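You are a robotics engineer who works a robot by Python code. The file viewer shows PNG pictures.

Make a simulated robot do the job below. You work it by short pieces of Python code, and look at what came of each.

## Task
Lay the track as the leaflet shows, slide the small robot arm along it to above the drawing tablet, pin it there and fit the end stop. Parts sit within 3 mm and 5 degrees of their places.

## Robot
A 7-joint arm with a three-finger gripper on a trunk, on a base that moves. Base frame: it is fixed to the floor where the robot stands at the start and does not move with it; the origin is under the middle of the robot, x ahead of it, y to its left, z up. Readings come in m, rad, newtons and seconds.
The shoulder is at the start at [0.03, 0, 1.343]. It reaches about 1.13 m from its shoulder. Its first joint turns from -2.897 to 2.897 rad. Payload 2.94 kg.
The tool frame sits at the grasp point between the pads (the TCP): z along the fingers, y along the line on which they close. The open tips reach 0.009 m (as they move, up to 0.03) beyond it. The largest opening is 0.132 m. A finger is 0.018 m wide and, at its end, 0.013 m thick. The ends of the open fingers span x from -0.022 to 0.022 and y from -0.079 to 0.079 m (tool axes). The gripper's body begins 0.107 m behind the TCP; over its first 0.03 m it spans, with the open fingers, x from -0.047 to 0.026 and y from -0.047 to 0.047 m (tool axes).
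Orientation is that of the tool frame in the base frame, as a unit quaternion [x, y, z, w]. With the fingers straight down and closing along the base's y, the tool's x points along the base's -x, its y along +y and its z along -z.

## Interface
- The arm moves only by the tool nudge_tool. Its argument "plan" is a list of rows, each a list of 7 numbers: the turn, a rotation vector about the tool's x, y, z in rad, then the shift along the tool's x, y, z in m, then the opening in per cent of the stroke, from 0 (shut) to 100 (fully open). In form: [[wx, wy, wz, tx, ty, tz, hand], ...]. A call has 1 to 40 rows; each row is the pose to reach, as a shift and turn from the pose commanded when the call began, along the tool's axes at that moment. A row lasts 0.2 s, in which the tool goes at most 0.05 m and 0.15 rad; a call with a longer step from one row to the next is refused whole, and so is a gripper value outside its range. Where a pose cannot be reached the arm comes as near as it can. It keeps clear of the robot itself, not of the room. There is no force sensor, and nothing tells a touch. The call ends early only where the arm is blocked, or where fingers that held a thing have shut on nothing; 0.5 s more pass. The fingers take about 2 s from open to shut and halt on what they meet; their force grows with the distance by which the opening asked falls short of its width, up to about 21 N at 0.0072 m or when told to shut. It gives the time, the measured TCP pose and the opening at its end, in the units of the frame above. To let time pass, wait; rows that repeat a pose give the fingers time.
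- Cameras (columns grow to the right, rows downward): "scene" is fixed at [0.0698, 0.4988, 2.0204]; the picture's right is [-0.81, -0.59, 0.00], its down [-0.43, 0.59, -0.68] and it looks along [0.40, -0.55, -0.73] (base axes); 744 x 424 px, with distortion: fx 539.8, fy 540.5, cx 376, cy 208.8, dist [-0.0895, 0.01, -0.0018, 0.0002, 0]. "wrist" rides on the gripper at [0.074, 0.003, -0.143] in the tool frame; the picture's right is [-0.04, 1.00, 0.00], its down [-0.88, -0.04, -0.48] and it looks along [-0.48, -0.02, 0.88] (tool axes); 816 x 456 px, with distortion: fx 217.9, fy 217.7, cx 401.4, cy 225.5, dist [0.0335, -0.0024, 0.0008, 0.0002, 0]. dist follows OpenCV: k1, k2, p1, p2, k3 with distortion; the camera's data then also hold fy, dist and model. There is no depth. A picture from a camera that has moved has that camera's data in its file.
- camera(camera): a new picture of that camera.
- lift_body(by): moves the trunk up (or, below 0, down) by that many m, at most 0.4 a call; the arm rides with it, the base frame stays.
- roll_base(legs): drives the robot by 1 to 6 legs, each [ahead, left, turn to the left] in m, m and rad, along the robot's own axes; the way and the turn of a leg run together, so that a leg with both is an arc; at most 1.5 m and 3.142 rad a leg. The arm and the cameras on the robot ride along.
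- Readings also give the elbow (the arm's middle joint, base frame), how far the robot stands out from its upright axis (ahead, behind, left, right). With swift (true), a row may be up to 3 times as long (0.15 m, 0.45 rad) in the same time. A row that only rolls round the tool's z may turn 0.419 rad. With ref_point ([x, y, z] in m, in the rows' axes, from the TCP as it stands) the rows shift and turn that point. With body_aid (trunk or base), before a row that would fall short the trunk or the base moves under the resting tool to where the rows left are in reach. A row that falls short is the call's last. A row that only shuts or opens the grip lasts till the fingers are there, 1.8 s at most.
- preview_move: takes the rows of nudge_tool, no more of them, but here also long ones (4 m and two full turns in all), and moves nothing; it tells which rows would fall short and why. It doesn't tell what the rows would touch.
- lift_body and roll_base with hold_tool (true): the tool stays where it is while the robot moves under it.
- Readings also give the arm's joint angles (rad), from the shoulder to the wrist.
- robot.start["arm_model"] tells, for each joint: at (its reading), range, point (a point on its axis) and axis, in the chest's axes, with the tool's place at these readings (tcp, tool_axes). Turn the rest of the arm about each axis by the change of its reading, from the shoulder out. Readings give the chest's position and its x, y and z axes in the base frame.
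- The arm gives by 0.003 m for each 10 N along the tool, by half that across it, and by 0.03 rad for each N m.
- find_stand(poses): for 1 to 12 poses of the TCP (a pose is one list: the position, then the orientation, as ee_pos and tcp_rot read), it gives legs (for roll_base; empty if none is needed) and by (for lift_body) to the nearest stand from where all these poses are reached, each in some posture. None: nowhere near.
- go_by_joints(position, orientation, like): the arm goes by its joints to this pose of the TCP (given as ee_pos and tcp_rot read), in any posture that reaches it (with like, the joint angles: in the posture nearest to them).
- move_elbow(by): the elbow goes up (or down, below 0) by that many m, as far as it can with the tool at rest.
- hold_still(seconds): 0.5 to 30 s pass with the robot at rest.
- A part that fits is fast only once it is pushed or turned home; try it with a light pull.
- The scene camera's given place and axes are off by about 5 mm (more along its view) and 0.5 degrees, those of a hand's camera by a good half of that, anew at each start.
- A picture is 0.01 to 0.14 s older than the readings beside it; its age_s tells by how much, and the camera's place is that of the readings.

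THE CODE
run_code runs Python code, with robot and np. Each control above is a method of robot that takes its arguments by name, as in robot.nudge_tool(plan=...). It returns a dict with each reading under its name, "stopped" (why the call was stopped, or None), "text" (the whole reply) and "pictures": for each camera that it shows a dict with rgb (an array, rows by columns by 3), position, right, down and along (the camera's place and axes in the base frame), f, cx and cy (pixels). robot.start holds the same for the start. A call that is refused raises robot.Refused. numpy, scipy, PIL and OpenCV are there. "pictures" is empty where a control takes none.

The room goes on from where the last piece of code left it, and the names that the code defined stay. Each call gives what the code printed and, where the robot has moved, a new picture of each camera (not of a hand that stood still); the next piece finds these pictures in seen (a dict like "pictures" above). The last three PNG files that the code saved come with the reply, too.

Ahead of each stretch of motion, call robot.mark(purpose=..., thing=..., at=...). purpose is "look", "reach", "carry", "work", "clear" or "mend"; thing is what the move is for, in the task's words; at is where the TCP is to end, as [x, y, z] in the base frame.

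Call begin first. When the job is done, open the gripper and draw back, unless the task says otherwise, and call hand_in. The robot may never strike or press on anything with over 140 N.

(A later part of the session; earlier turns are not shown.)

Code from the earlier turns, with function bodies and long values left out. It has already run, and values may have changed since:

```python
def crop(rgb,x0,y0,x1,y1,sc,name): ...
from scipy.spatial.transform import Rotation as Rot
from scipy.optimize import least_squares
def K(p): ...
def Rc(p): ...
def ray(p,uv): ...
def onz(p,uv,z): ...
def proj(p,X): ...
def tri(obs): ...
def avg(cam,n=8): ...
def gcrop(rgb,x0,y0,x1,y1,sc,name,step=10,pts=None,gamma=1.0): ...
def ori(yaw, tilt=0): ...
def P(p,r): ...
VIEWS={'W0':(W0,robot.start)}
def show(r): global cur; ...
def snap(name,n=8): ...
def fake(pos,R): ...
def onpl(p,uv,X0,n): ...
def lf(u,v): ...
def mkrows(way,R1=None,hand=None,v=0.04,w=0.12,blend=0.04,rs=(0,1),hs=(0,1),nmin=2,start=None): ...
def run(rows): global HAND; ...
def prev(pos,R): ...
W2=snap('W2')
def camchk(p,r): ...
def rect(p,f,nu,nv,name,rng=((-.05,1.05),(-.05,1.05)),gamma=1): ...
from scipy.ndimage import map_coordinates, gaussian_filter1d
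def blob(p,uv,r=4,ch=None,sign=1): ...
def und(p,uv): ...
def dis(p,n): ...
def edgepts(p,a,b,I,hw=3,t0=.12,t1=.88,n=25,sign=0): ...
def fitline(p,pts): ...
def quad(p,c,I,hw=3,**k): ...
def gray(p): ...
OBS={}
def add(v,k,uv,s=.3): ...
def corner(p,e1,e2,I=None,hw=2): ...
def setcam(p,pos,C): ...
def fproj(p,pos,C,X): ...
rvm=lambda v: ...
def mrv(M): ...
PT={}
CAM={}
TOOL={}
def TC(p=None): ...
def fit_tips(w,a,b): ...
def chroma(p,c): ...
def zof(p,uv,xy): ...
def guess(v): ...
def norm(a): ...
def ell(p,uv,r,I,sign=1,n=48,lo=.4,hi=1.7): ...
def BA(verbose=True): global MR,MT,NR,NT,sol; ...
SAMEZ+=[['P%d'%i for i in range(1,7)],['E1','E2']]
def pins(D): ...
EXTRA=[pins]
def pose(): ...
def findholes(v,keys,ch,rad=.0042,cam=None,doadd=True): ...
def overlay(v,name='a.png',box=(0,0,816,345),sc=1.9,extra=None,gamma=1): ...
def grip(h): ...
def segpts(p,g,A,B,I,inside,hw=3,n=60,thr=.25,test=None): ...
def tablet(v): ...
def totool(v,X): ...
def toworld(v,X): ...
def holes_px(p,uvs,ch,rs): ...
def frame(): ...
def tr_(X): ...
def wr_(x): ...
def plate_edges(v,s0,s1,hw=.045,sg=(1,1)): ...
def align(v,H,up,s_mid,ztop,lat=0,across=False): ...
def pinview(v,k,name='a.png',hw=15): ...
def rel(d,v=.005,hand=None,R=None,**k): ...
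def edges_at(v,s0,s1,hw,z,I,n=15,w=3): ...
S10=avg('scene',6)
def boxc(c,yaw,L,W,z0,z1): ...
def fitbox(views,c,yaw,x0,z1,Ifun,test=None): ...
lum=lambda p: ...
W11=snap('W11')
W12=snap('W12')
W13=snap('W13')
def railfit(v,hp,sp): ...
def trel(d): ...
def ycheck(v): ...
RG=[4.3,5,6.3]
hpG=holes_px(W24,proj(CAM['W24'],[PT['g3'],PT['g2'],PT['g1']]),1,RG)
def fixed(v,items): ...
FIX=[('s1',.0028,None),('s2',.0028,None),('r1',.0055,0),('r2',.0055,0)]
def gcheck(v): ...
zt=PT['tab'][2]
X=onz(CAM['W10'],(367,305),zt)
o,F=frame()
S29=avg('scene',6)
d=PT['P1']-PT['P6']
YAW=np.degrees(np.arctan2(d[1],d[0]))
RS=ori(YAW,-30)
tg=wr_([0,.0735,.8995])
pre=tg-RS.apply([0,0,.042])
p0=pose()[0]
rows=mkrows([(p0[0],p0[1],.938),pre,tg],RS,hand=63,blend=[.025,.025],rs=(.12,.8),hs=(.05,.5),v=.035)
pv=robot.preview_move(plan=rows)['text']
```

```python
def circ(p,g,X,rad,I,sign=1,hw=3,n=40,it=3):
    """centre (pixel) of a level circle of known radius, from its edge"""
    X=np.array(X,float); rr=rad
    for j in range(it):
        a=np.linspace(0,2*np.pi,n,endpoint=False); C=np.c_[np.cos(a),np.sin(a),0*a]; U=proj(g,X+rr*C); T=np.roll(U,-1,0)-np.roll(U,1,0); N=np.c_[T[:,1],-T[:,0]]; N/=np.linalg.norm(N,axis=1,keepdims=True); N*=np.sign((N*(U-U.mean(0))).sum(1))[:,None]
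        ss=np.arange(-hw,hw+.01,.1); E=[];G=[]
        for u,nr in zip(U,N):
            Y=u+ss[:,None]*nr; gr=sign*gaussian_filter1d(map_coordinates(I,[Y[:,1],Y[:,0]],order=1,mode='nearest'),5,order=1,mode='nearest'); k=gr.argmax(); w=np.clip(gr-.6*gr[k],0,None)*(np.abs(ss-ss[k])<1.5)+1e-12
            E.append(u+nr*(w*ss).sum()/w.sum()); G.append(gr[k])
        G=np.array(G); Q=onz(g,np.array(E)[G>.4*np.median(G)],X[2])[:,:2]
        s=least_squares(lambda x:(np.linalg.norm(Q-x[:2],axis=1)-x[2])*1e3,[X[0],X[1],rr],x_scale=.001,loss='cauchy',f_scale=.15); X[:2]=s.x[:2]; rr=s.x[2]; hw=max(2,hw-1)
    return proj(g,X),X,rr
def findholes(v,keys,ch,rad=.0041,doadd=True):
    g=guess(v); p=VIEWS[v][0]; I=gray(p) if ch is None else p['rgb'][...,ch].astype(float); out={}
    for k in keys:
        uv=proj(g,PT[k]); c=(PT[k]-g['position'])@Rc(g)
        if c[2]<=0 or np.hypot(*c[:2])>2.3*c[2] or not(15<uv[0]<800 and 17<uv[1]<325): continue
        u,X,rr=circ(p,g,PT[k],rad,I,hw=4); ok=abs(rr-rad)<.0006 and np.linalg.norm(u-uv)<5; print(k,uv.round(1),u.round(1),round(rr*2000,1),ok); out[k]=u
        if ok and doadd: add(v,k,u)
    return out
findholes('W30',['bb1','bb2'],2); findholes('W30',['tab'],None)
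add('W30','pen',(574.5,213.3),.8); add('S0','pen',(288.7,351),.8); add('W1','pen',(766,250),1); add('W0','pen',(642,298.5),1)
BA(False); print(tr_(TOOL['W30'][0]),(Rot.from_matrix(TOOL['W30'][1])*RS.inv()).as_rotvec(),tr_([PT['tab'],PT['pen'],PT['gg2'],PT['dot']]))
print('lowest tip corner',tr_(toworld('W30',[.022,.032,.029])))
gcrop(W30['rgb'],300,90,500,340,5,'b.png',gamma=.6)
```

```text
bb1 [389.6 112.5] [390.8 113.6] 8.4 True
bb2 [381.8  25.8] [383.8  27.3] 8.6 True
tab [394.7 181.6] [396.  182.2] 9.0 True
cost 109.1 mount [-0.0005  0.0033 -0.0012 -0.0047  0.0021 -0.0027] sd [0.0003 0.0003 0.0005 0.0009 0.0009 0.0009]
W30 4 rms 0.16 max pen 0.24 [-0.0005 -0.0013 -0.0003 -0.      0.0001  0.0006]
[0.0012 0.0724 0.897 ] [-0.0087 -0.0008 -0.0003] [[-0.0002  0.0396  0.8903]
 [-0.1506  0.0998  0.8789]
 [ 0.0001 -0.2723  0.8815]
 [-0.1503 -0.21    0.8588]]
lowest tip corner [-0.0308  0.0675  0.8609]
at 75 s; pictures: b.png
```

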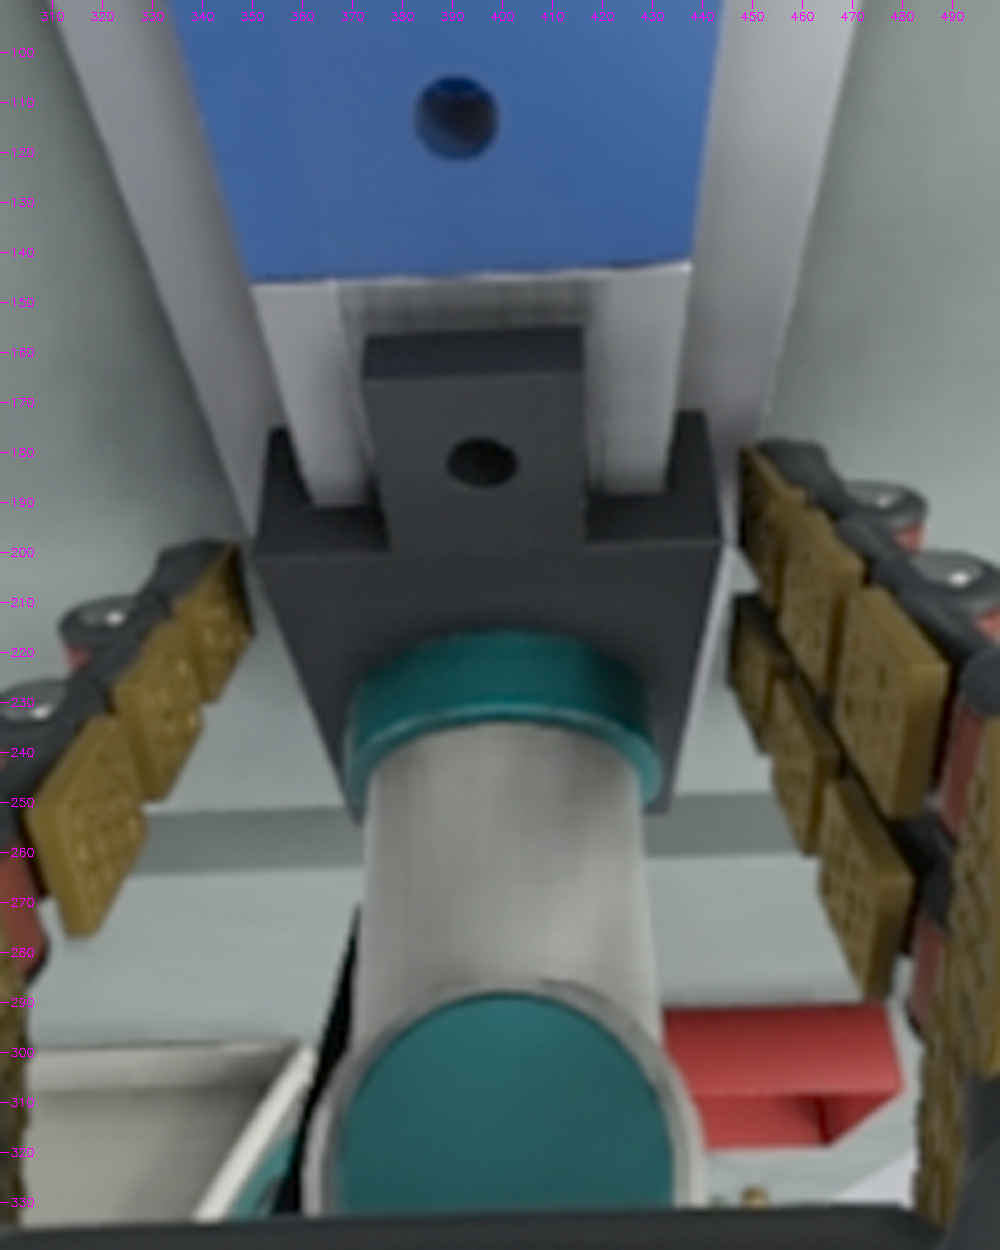

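```python
p0=pose()[0]; end=p0+trel([-.0012,-.3119,0])
robot.mark(purpose='work',thing='small robot arm',at=[float(a) for a in end])
d=pose()[1].inv().apply(trel([-.0012,0,.0005]))
r=run([[0,0,0,*map(float,d),58.],[0,0,0,*map(float,d),40.]])
W31=snap('W31'); findholes('W31',['bb1','bb2'],2); tabpx=findholes('W31',['tab'],None,.0045,False)['tab']; BA(False)
tabw=onz(CAM['W31'],tabpx,PT['tab'][2]); TABT=totool('W31',tabw); print(tr_(TOOL['W31'][0]),tr_(tabw))
if .060<r['width']<.066:
    r=run(rel(trel([.0004,-.10,-.0015]),v=.012))
    print(tr_(r['ee_pos']))
def scheck(v):
    W=snap(v); tablet(v); g=guess(v); s=tr_(cur['ee_pos'])[1]-.062
    for ks,ch in ((['bb1','bb2','bb3'],2),(['yy1','yy2','yy3'],0),(['gg1','gg2','gg3'],1)): findholes(v,[k for k in ks if tr_(PT[k])[1]<s],ch)
    fixed(v,FIX[2:]); BA(False)
    X=toworld(v,TABT); X[2]=PT['tab'][2]; u,X,rr=circ(W,CAM[v],X,.0045,gray(W))
    print('tool',tr_(TOOL[v][0]),(Rot.from_matrix(TOOL[v][1])*RS.inv()).as_rotvec(),'tab px',u-tabpx,'tab',tr_(X),tr_(toworld(v,TABT)),rr); return tr_(X)
scheck('W32')
```

```text
t 76.2 stopped None pos [0.729, 0.1058, 0.8976] ypr [ 86.41 -29.51  -0.06] w 0.0655 q [-0.304, 0.635, 0.855, 1.25, 1.215, 0.513, -2.318]
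bb1 [390.9 108.4] [387.9 112.5] 8.5 False
bb2 [383.7  20.9] [379.8  26.8] 8.6 False
tab [395.9 178. ] [393.6 181. ] 9.0 True
cost 114.1 mount [-0.0005  0.0033 -0.0012 -0.0047  0.0021 -0.0026] sd [0.0003 0.0003 0.0005 0.0009 0.0009 0.0009]
[0.0004 0.073  0.8986] [0.0005 0.0408 0.8902]
t 79.3 stopped None pos [0.7252, 0.0089, 0.8984] ypr [ 86.5  -29.84  -0.07] w 0.0656 q [-0.129, 0.583, 0.906, 1.297, 1.169, 0.56, -2.454]
[ 0.0016 -0.0244  0.8984]
yy1 [385.7 103. ] [388.6 108.8] 8.6 False

cost 119.5 mount [-0.0005  0.0033 -0.0012 -0.0047  0.002  -0.0026] sd [0.0003 0.0003 0.0005 0.0009 0.0009 0.0009]
tool [ 0.0003 -0.0242  0.8989] [-0.0035 -0.0012 -0.0008] tab px [0.3741 1.6548] tab [ 0.0003 -0.0547  0.8902] [ 0.0004 -0.0564  0.8903] 0.004553856984963667
at 79 s; pictures: scene, wrist
```

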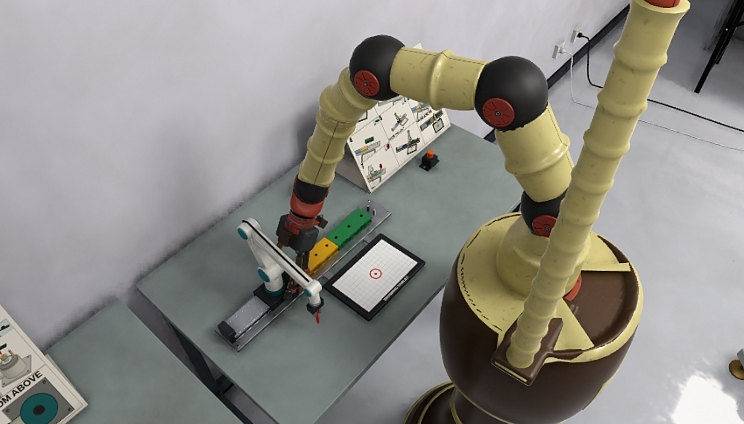

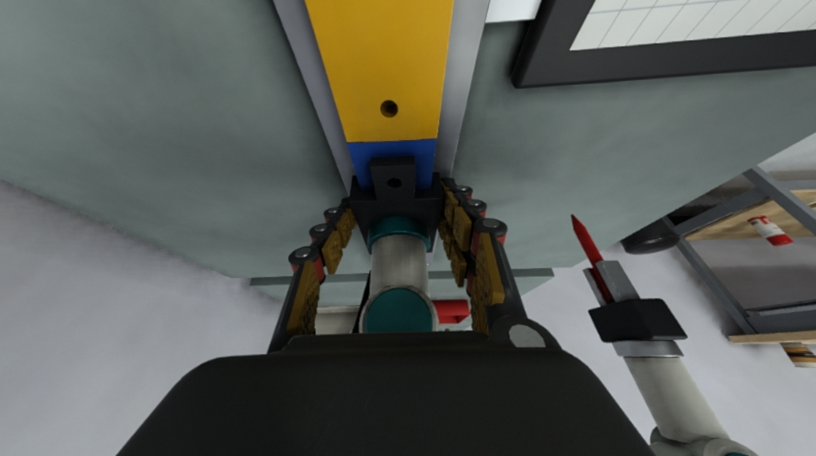

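```python
def findholes(v,keys,ch,rad=.0042,doadd=True):
    g=guess(v); p=VIEWS[v][0]; I=gray(p) if ch is None else p['rgb'][...,ch].astype(float); out={}
    for k in keys:
        uv=proj(g,PT[k]); c=(PT[k]-g['position'])@Rc(g)
        if c[2]<=0 or np.hypot(*c[:2])>2.3*c[2] or not(15<uv[0]<800 and 17<uv[1]<325): continue
        r_=np.max([np.linalg.norm(proj(g,PT[k]+d)-uv) for d in ([rad,0,0],[0,rad,0])])
        X0=onz(g,blob(p,uv,r_*1.4,ch),PT[k][2])
        u,X,rr=circ(p,g,X0,rad,I,hw=4); ok=abs(rr-rad)<.0006 and np.linalg.norm(X-PT[k])<.005; print(k,uv.round(1),u.round(1),round(rr*2000,1),ok); out[k]=u
        if ok and doadd: add(v,k,u)
    return out
findholes('W31',['bb1','bb2'],2); findholes('W32',['yy1'],0)
W32=VIEWS['W32'][0]; add('W32','T3',corner(W32,((570,50),(812,29)),((570,50),(593,3))))
BA(False)
tabw=onz(CAM['W31'],tabpx,PT['tab'][2]); TABT=totool('W31',tabw); print(tr_(TOOL['W31'][0]),tr_(tabw))
print(tr_(TOOL['W32'][0]),(Rot.from_matrix(TOOL['W32'][1])*RS.inv()).as_rotvec(),tr_(onz(CAM['W32'],tabpx+[.37,1.65],PT['tab'][2])))
gcrop(W32['rgb'],300,90,500,340,5,'b.png',gamma=.6)
```

```text
bb1 [390.9 108.5] [387.9 112.5] 8.5 True
bb2 [383.7  20.9] [379.8  26.8] 8.7 True
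yy1 [385.7 103.1] [388.6 108.8] 8.6 True
cost 127.0 mount [-0.0002  0.0033 -0.0019 -0.005   0.0017 -0.0021] sd [0.0003 0.0003 0.0004 0.0008 0.0009 0.0009]
W32 2 rms 0.21 max yy1 0.29 [-0.0014 -0.0005 -0.0004  0.0004  0.0008 -0.0002]
[-0.0002  0.0728  0.8983] [-0.0001  0.0395  0.8909]
[ 0.0002 -0.0248  0.898 ] [-0.0036 -0.0013 -0.0011] [ 0.0001 -0.0571  0.8909]
at 79 s; pictures: b.png
```

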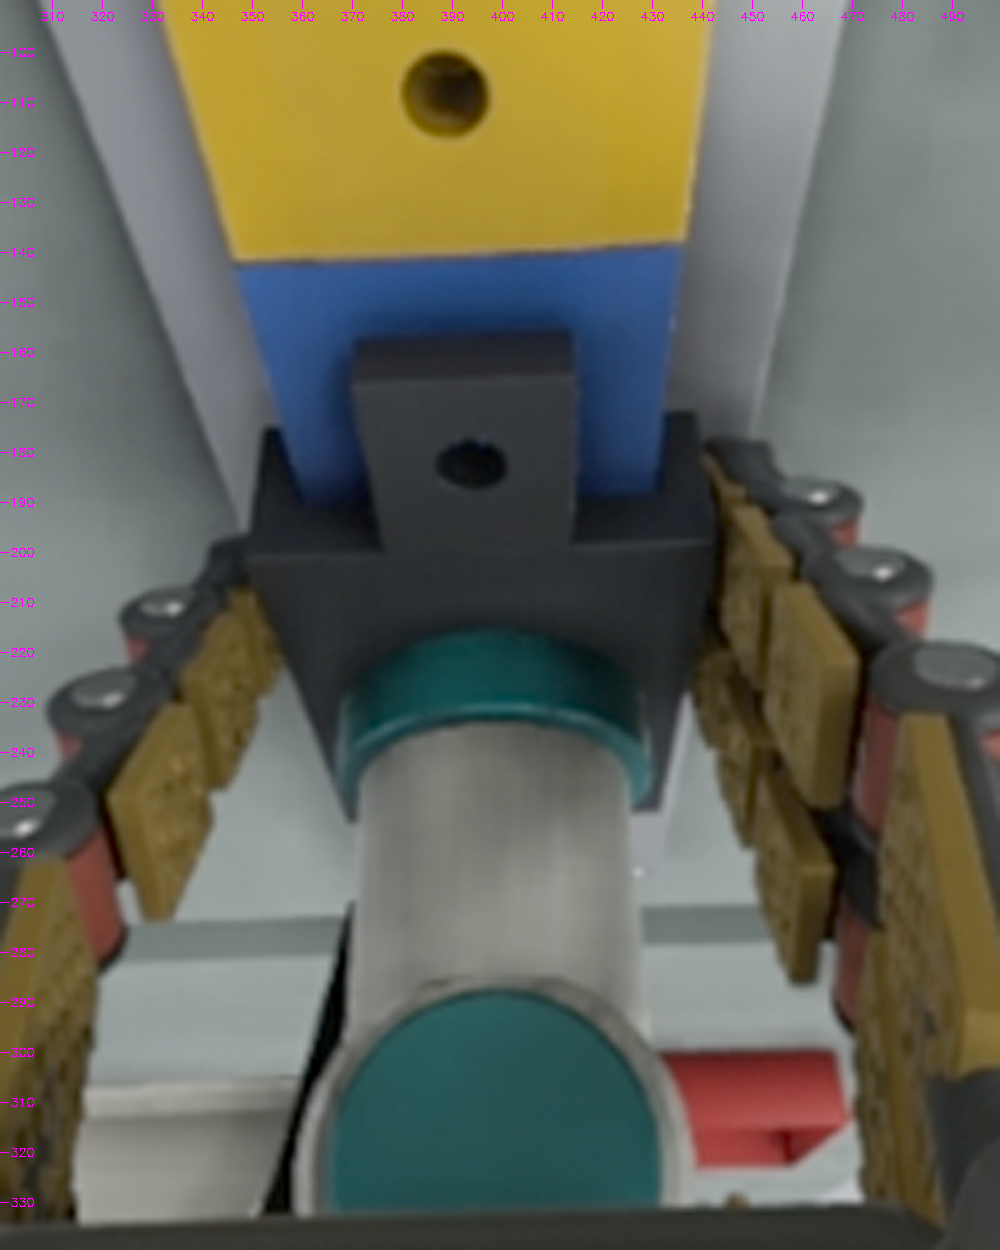

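```python
r=run(rel(trel([.0003,-.19,-.0007]),v=.014))
X=scheck('W33'); W33=VIEWS['W33'][0]
gcrop(W33['rgb'],300,20,500,260,5,'b.png',gamma=.6)
```

```text
t 83.1 stopped None pos [0.7126, -0.1827, 0.8973] ypr [ 86.47 -29.92   0.02] w 0.0656 q [0.232, 0.578, 0.915, 1.297, 0.925, 0.667, -2.567]
T0 44 36 [582.2  22.6] [581.9  25.8] 0.14
T2 42 41 [577.1 235. ] [577.  234.8] 0.07
T3 41 44 [470.9 238.3] [470.9 238.6] 0.52
dot [577.9 178.5] [577.7 178.8]

cost 131.3 mount [-0.0002  0.0032 -0.0021 -0.005   0.0019 -0.0019] sd [0.0003 0.0003 0.0004 0.0008 0.0009 0.0009]
W33 4 rms 0.29 max T3 0.44 [-0.0007 -0.0001 -0.     -0.0003 -0.0005 -0.0004]
tool [-0.     -0.2163  0.8973] [-0.0009  0.0004 -0.0002] tab px [0.4664 2.3636] tab [-0.0001 -0.2489  0.8911] [ 0.0001 -0.2495  0.8896] 0.004416376962585647
at 83 s; pictures: scene, wrist, b.png
```

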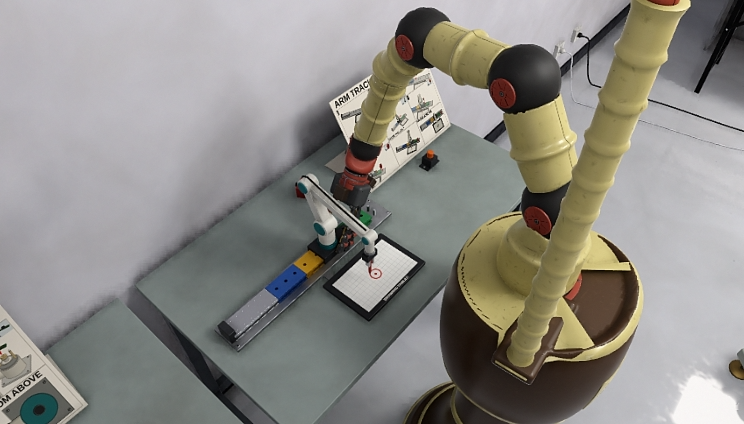

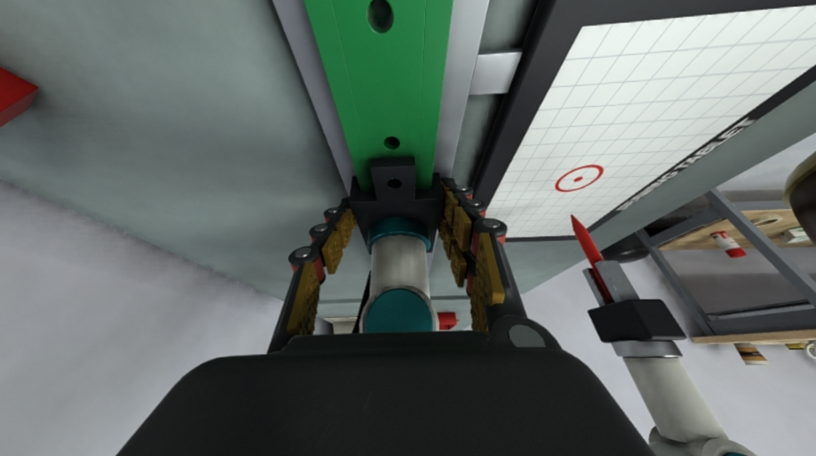

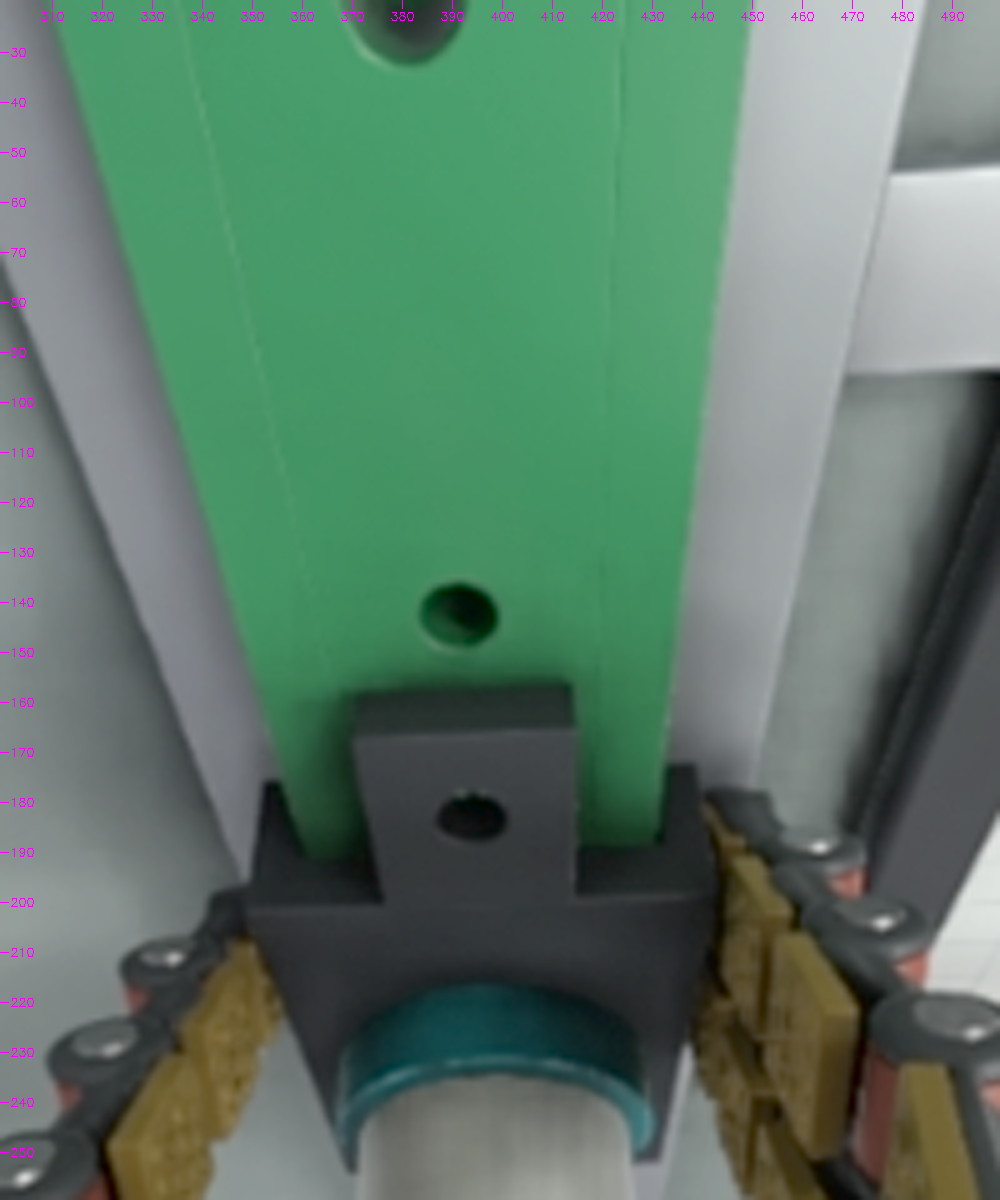

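```python
findholes('W33',['gg2'],1); BA(False)
g=CAM['W33']; zg=PT['gg2'][2]; print(zg,tr_(PT['gg2']),tr_(PT['tab']),tr_(PT['pen']))
def vedge(p,u0,u1,v0,v1,I,sign):
    vs=np.arange(v0,v1,.1); out=[]
    for u in np.arange(u0,u1+.1,1):
        gr=sign*gaussian_filter1d(map_coordinates(I,[vs,0*vs+u],order=1),5,order=1,mode='nearest'); k=gr.argmax(); w=np.clip(gr-.6*gr[k],0,None)*(np.abs(vs-vs[k])<1.5)+1e-12; out.append((u,(w*vs).sum()/w.sum()))
    return np.mean(out,0)
I=lum(W33)
for name,top,bot in [('tab',vedge(W33,376,408,162,171,I,1),vedge(W33,376,408,154,161,I,-1)),('carL',vedge(W33,362,372,196,205,I,1),vedge(W33,362,372,186,195,I,-1)),('carR',vedge(W33,417,428,195,204,I,1),vedge(W33,417,428,184,193,I,-1))]:
    B=onz(g,bot,zg); T=onpl(g,top,B,frame()[1][:,1]); print(name,top,bot,tr_(B),tr_(T),T[2]-B[2])
g30=CAM['W30']; I=lum(W30); zb=PT['bb1'][2]
for name,top,bot in [('tab',vedge(W30,378,410,161,169,I,1),vedge(W30,378,410,152,160,I,-1)),('carL',vedge(W30,364,373,196,204,I,1),vedge(W30,364,373,186,195,I,-1)),('carR',vedge(W30,420,430,194,203,I,1),vedge(W30,420,430,184,193,I,-1))]:
    B=onz(g30,bot,zb); T=onpl(g30,top,B,frame()[1][:,1]); print(name,top,bot,tr_(B),tr_(T),T[2]-B[2])
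g11=CAM['W11']; I=lum(W11)
for name,top,bot in [('tab',vedge(W11,390,412,275,281,I,1),vedge(W11,390,412,269,275,I,-1)),('carL',vedge(W11,378,384,301,308,I,1),vedge(W11,378,384,294,301,I,-1)),('carR',vedge(W11,420,426,299,306,I,1),vedge(W11,420,426,292,299,I,-1))]:
    B=onz(g11,bot,zb); T=onpl(g11,top,B,frame()[1][:,1]); print(name,top,bot,tr_(B),tr_(T),T[2]-B[2])
u33=tabpx+[.4664,2.3636]
for h in (.009,.010,.011): print(h,tr_(onz(g,u33,zg+h)),[tr_(onz(CAM[v],OBS[v,'tab'][0],zb+h))[1].round(4) for v in ('W7','W8','W11','W30')])
S33=avg('scene',8); gcrop(S33['rgb'],295,215,400,290,13,'a.png',5,gamma=.6)
gcrop(W33['rgb'],550,155,620,235,14,'b.png',5)
```

```text
gg2 [389.4 141.9] [391.4 142.7] 8.5 True
cost 131.6 mount [-0.0002  0.0032 -0.0021 -0.0049  0.0019 -0.0019] sd [0.0003 0.0003 0.0004 0.0008 0.0008 0.0009]
W33 5 rms 0.27 max T3 0.49 [-0.0006 -0.0001  0.0001 -0.0003 -0.0004 -0.0005]
0.8823058679306275 [-0.     -0.2723  0.8823] [-0.0001  0.0396  0.8911] [-0.1506  0.0998  0.8799]
tab [392.     165.9147] [392.     155.7057] [ 0.0002 -0.2632  0.8823] [ 0.0002 -0.2632  0.8908] 0.008511304606645398
carL [367.    200.535] [367.     188.6852] [ 0.02   -0.2349  0.8823] [ 0.0194 -0.2349  0.8929] 0.01060745734770241
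carR [422.5    198.3394] [422.5    188.4233] [-0.0194 -0.2328  0.8823] [-0.0187 -0.2328  0.8912] 0.008940430555517853
tab [394.     164.6359] [394.     155.3945] [0.0001 0.026  0.8823] [0.0002 0.026  0.8901] 0.007797734650201837
carL [368.5    199.8143] [368.5    190.5364] [0.0204 0.0564 0.8823] [0.0199 0.0564 0.8908] 0.008462094504904871
carR [425.     197.6417] [425.     187.7522] [-0.02    0.0557  0.8823] [-0.0193  0.0557  0.8913] 0.00894483049850514
tab [401.     277.9713] [401.     271.7256] [0.0001 0.0263 0.8823] [0.0001 0.0263 0.8905] 0.008165030021504371
carL [381.    303.856] [381.     296.6893] [0.0207 0.0568 0.8823] [0.0201 0.0568 0.8911] 0.00873626564086416
carR [423.     302.0955] [423.     295.0534] [-0.0202  0.0564  0.8823] [-0.0194  0.0564  0.8909] 0.008579289225217335
0.009 [-0.     -0.2491  0.8913] [np.float64(0.0393), np.float64(0.0393), np.float64(0.0397), np.float64(0.0393)]
0.01 [-0.0001 -0.2502  0.8923] [np.float64(0.0385), np.float64(0.0384), np.float64(0.0387), np.float64(0.0382)]
0.011 [-0.0002 -0.2513  0.8933] [np.float64(0.0377), np.float64(0.0375), np.float64(0.0376), np.float64(0.0372)]
at 83 s; pictures: a.png, b.png
```

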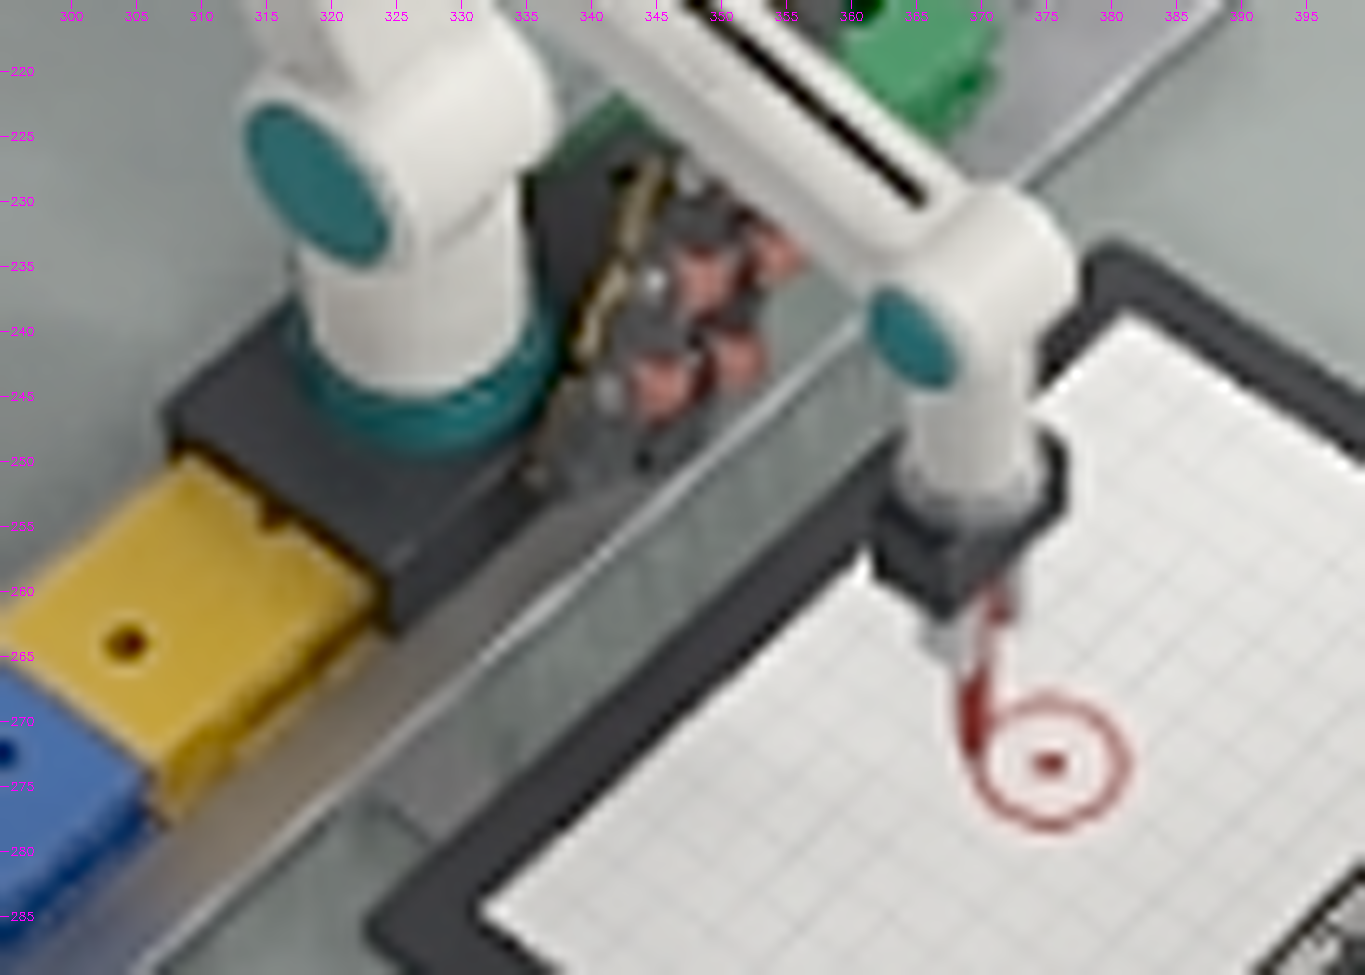

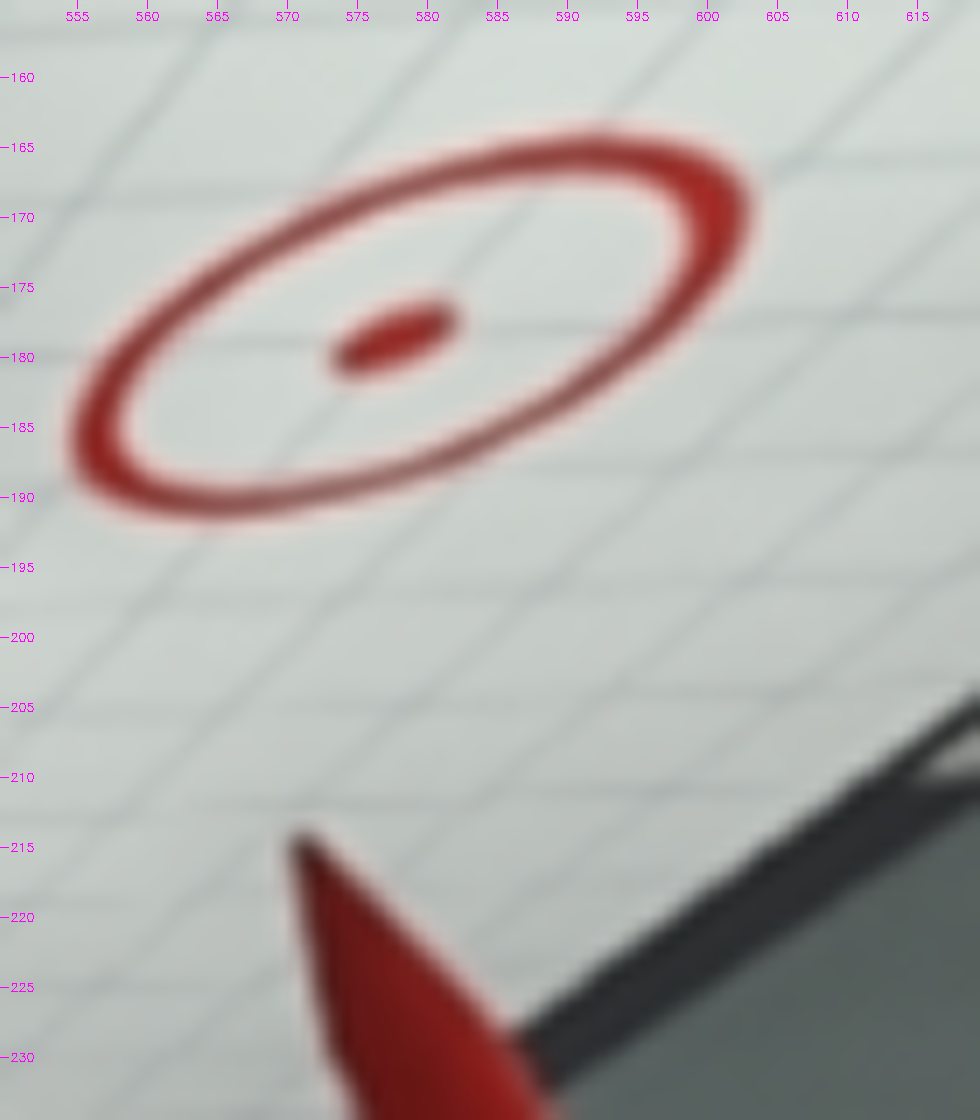

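```python
HT=.0087
rem=tr_(PT['gg2'])[1]-tr_(onz(CAM['W33'],u33,zg+HT))[1]; print(rem)
r=run(rel(trel([0,rem+.0002,0]),v=.006))
def tabpos(v):
    W=VIEWS[v][0]; z=PT['gg2'][2]+HT; X=onz(CAM[v],u33,z); u,X,rr=circ(W,CAM[v],X,.0045,gray(W)); return tr_(X),u
X=scheck('W34'); W34=VIEWS['W34'][0]; print(tabpos('W34'),tr_([PT['gg2'],PT['gg3']]))
print('gg3 direct',tr_(onz(CAM['W34'],OBS['W34','gg3'][0],PT['gg3'][2])))
gcrop(W34['rgb'],350,140,440,215,14,'b.png',5,gamma=.5)
S34=avg('scene',8); gcrop(S34['rgb'],305,205,410,290,13,'a.png',5,gamma=.6)
```

```text
-0.023501153914814638
t 84.9 stopped None pos [0.7099, -0.2048, 0.8971] ypr [ 86.4  -30.02  -0.04] w 0.0656 q [0.274, 0.6, 0.883, 1.306, 0.897, 0.679, -2.581]
T0 36 60 [552.2  83.6] [551.5  84.3] 0.15
T1 60 35 [820.3  61.7] [818.8  62.9] 0.13
T2 35 38 [565.9 243.4] [565.4 243.8] 0.06
T3 38 36 [467.6 246.6] [467. 247.] 0.66
dot [561.6 196.7] [561.2 197. ]
gg3 [386.2  88.4] [386.2  88.8] 8.8 True

cost 135.5 mount [-0.0002  0.0032 -0.0022 -0.0048  0.0021 -0.0017] sd [0.0003 0.0003 0.0004 0.0008 0.0008 0.0008]
W34 6 rms 0.16 max T3 0.34 [ 0.0006 -0.0012 -0.0003 -0.0016 -0.0003 -0.0003]
tool [-0.     -0.2395  0.8968] [ 0.0007  0.0005 -0.0014] tab px [0.5342 3.8986] tab [-0.0001 -0.2715  0.8913] [ 0.0001 -0.2727  0.8891] 0.004437542197788618
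(array([-0.0001, -0.2714,  0.8912]), array([394.0968, 184.8934])) [[-0.0001 -0.2722  0.8825]
 [-0.0001 -0.3242  0.8825]]
gg3 direct [-0.0001 -0.3242  0.8825]
at 85 s; pictures: scene, wrist, b.png, a.png
```

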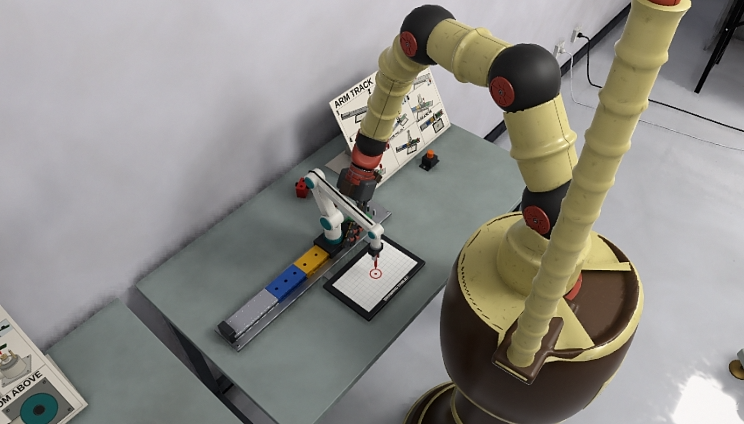

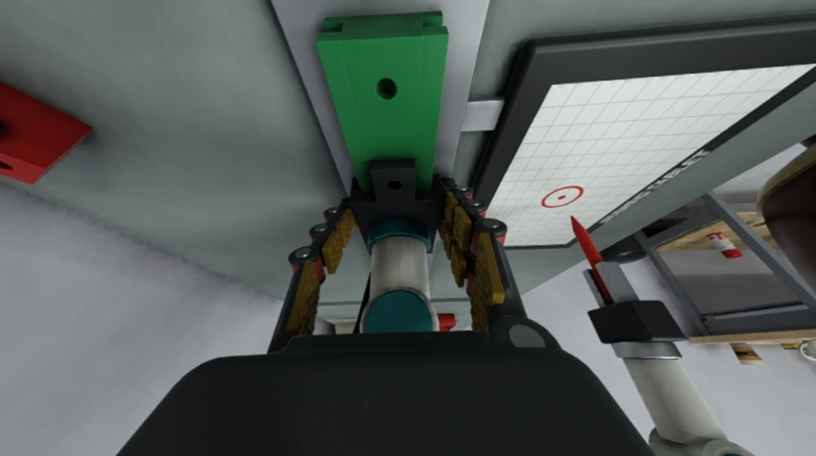

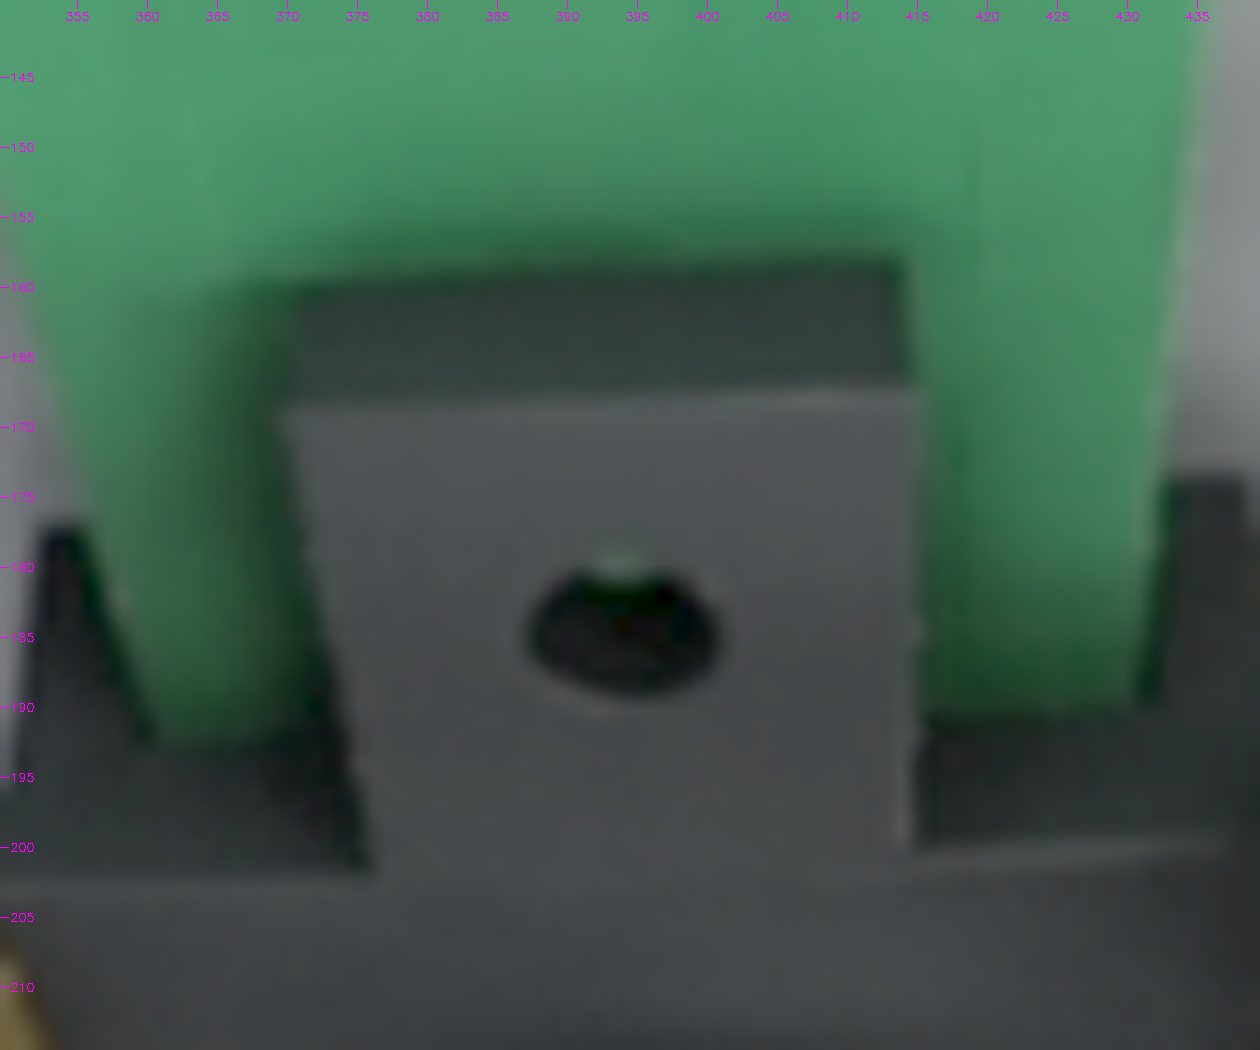

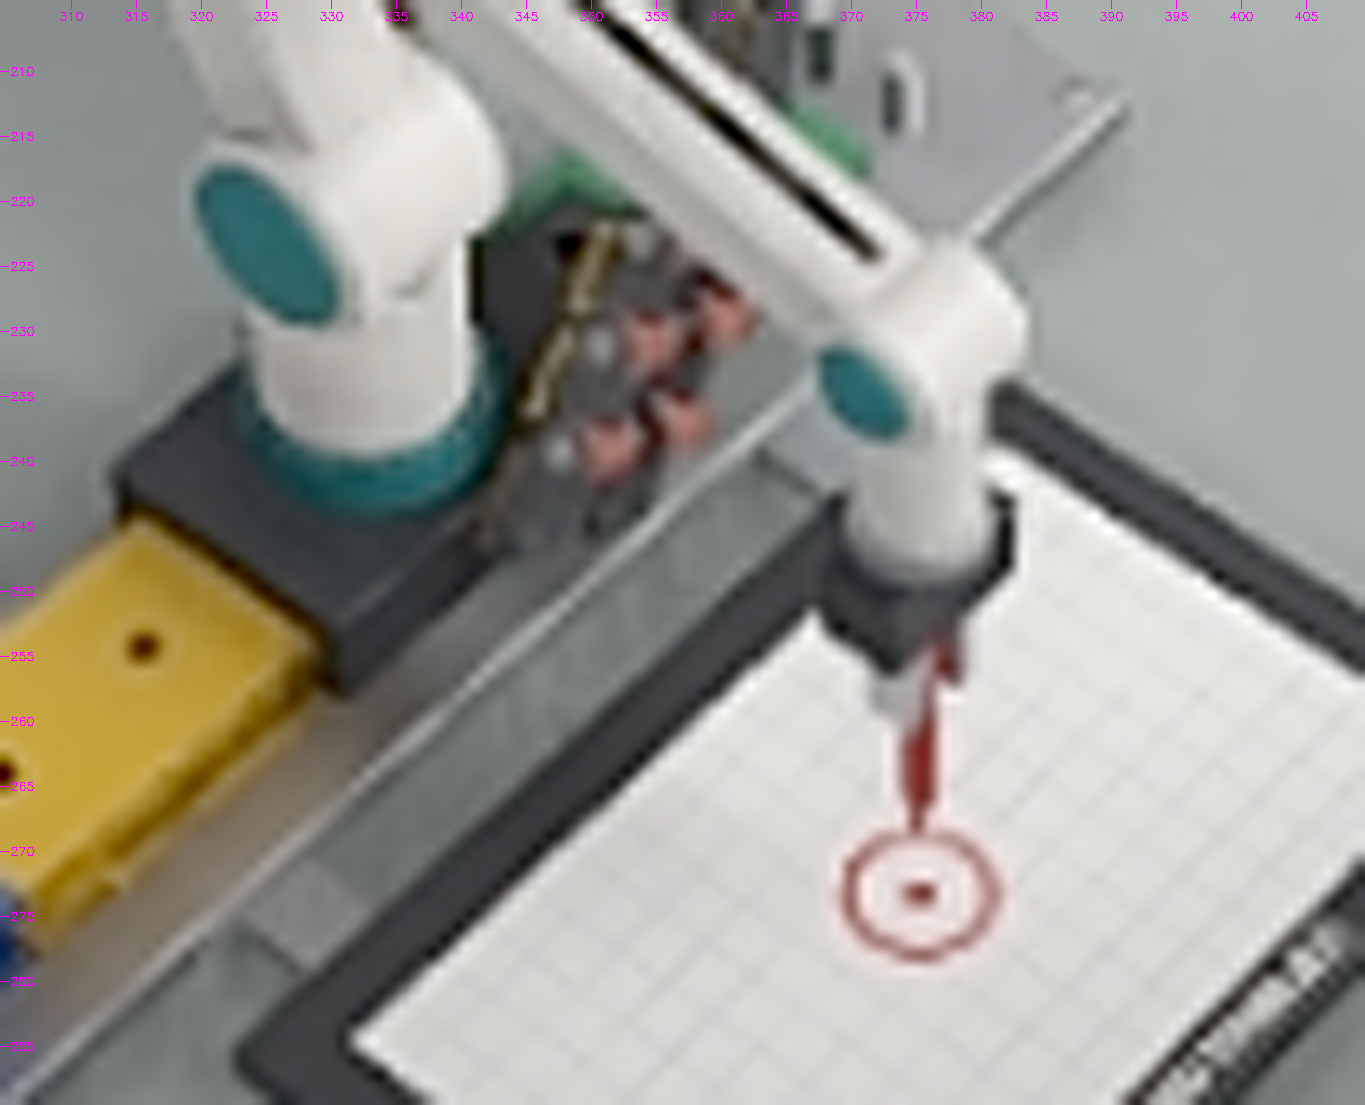

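```python
zg=PT['gg2'][2]; z=zg+HT
e34=vedge(W34,376,408,164,172,lum(W34),1); e30=vedge(W30,378,410,161,169,lum(W30),1); e11=vedge(W11,390,412,275,281,lum(W11),1)
offs=[tr_(onz(CAM[v],OBS[v,'tab'][0],z))[1]-tr_(onz(CAM[v],e,z))[1] for v,e in (('W30',e30),('W11',e11))]; print(offs)
print('tab by edge',tr_(onz(CAM['W34'],e34,z))[1]+np.mean(offs),'target',tr_(PT['gg2']))
b=blob(S34,(348.3,223.3),1.9); print(b,'scene',tr_(onz(CAM['S0'],b,z)))
Xe=wr_([-.0001,tr_(onz(CAM['W34'],e34,z))[1]+np.mean(offs),z]); X,e=tri([(CAM['S0'],b),(CAM['W34'],proj(CAM['W34'],Xe))]); print('tri',tr_(X),e)
b2=blob(S29,proj(CAM['S0'],PT['gg2']),2.5); print('green hole in scene',b2,tr_(onz(CAM['S0'],b2,zg)))
print('pen',tr_(tri([(CAM['S0'],(375,268.3)),(CAM['W34'],(570.8,215.5))])[0]),tr_(PT['dot']))
for k in ('bb1','bb2','bb3','yy1','yy2'): print(k,(blob(S34,OBS['S0',k][0],3)-OBS['S0',k][0]).round(2),end=' ')
gcrop(W13['rgb'],215,225,315,310,12,'a.png',5,gamma=.6); gcrop(W2['rgb'],285,90,350,150,16,'b.png',5,gamma=.6); gcrop(W12['rgb'],240,215,320,285,14,'c.png',5,gamma=.6)
```

```text
[np.float64(0.01442192954895876), np.float64(0.014119840256842476)]
tab by edge -0.27159043941905875 target [-0.0001 -0.2722  0.8825]
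[348.0556 223.4462] scene [ 0.0014 -0.2727  0.8912]
tri [ 0.0003 -0.2722  0.8921] [0.0005, 0.0005]
green hole in scene [348.3614 225.9954] [-0.0002 -0.2717  0.8825]
pen [-0.1494 -0.2104  0.8808] [-0.1502 -0.2099  0.8599]
bb1 [ 0.1  -0.06] bb2 [0.02 0.02] bb3 [0.09 0.06] yy1 [-0.01 -0.04] yy2 [ 0.02 -0.11]
at 85 s; pictures: a.png, b.png, c.png
```

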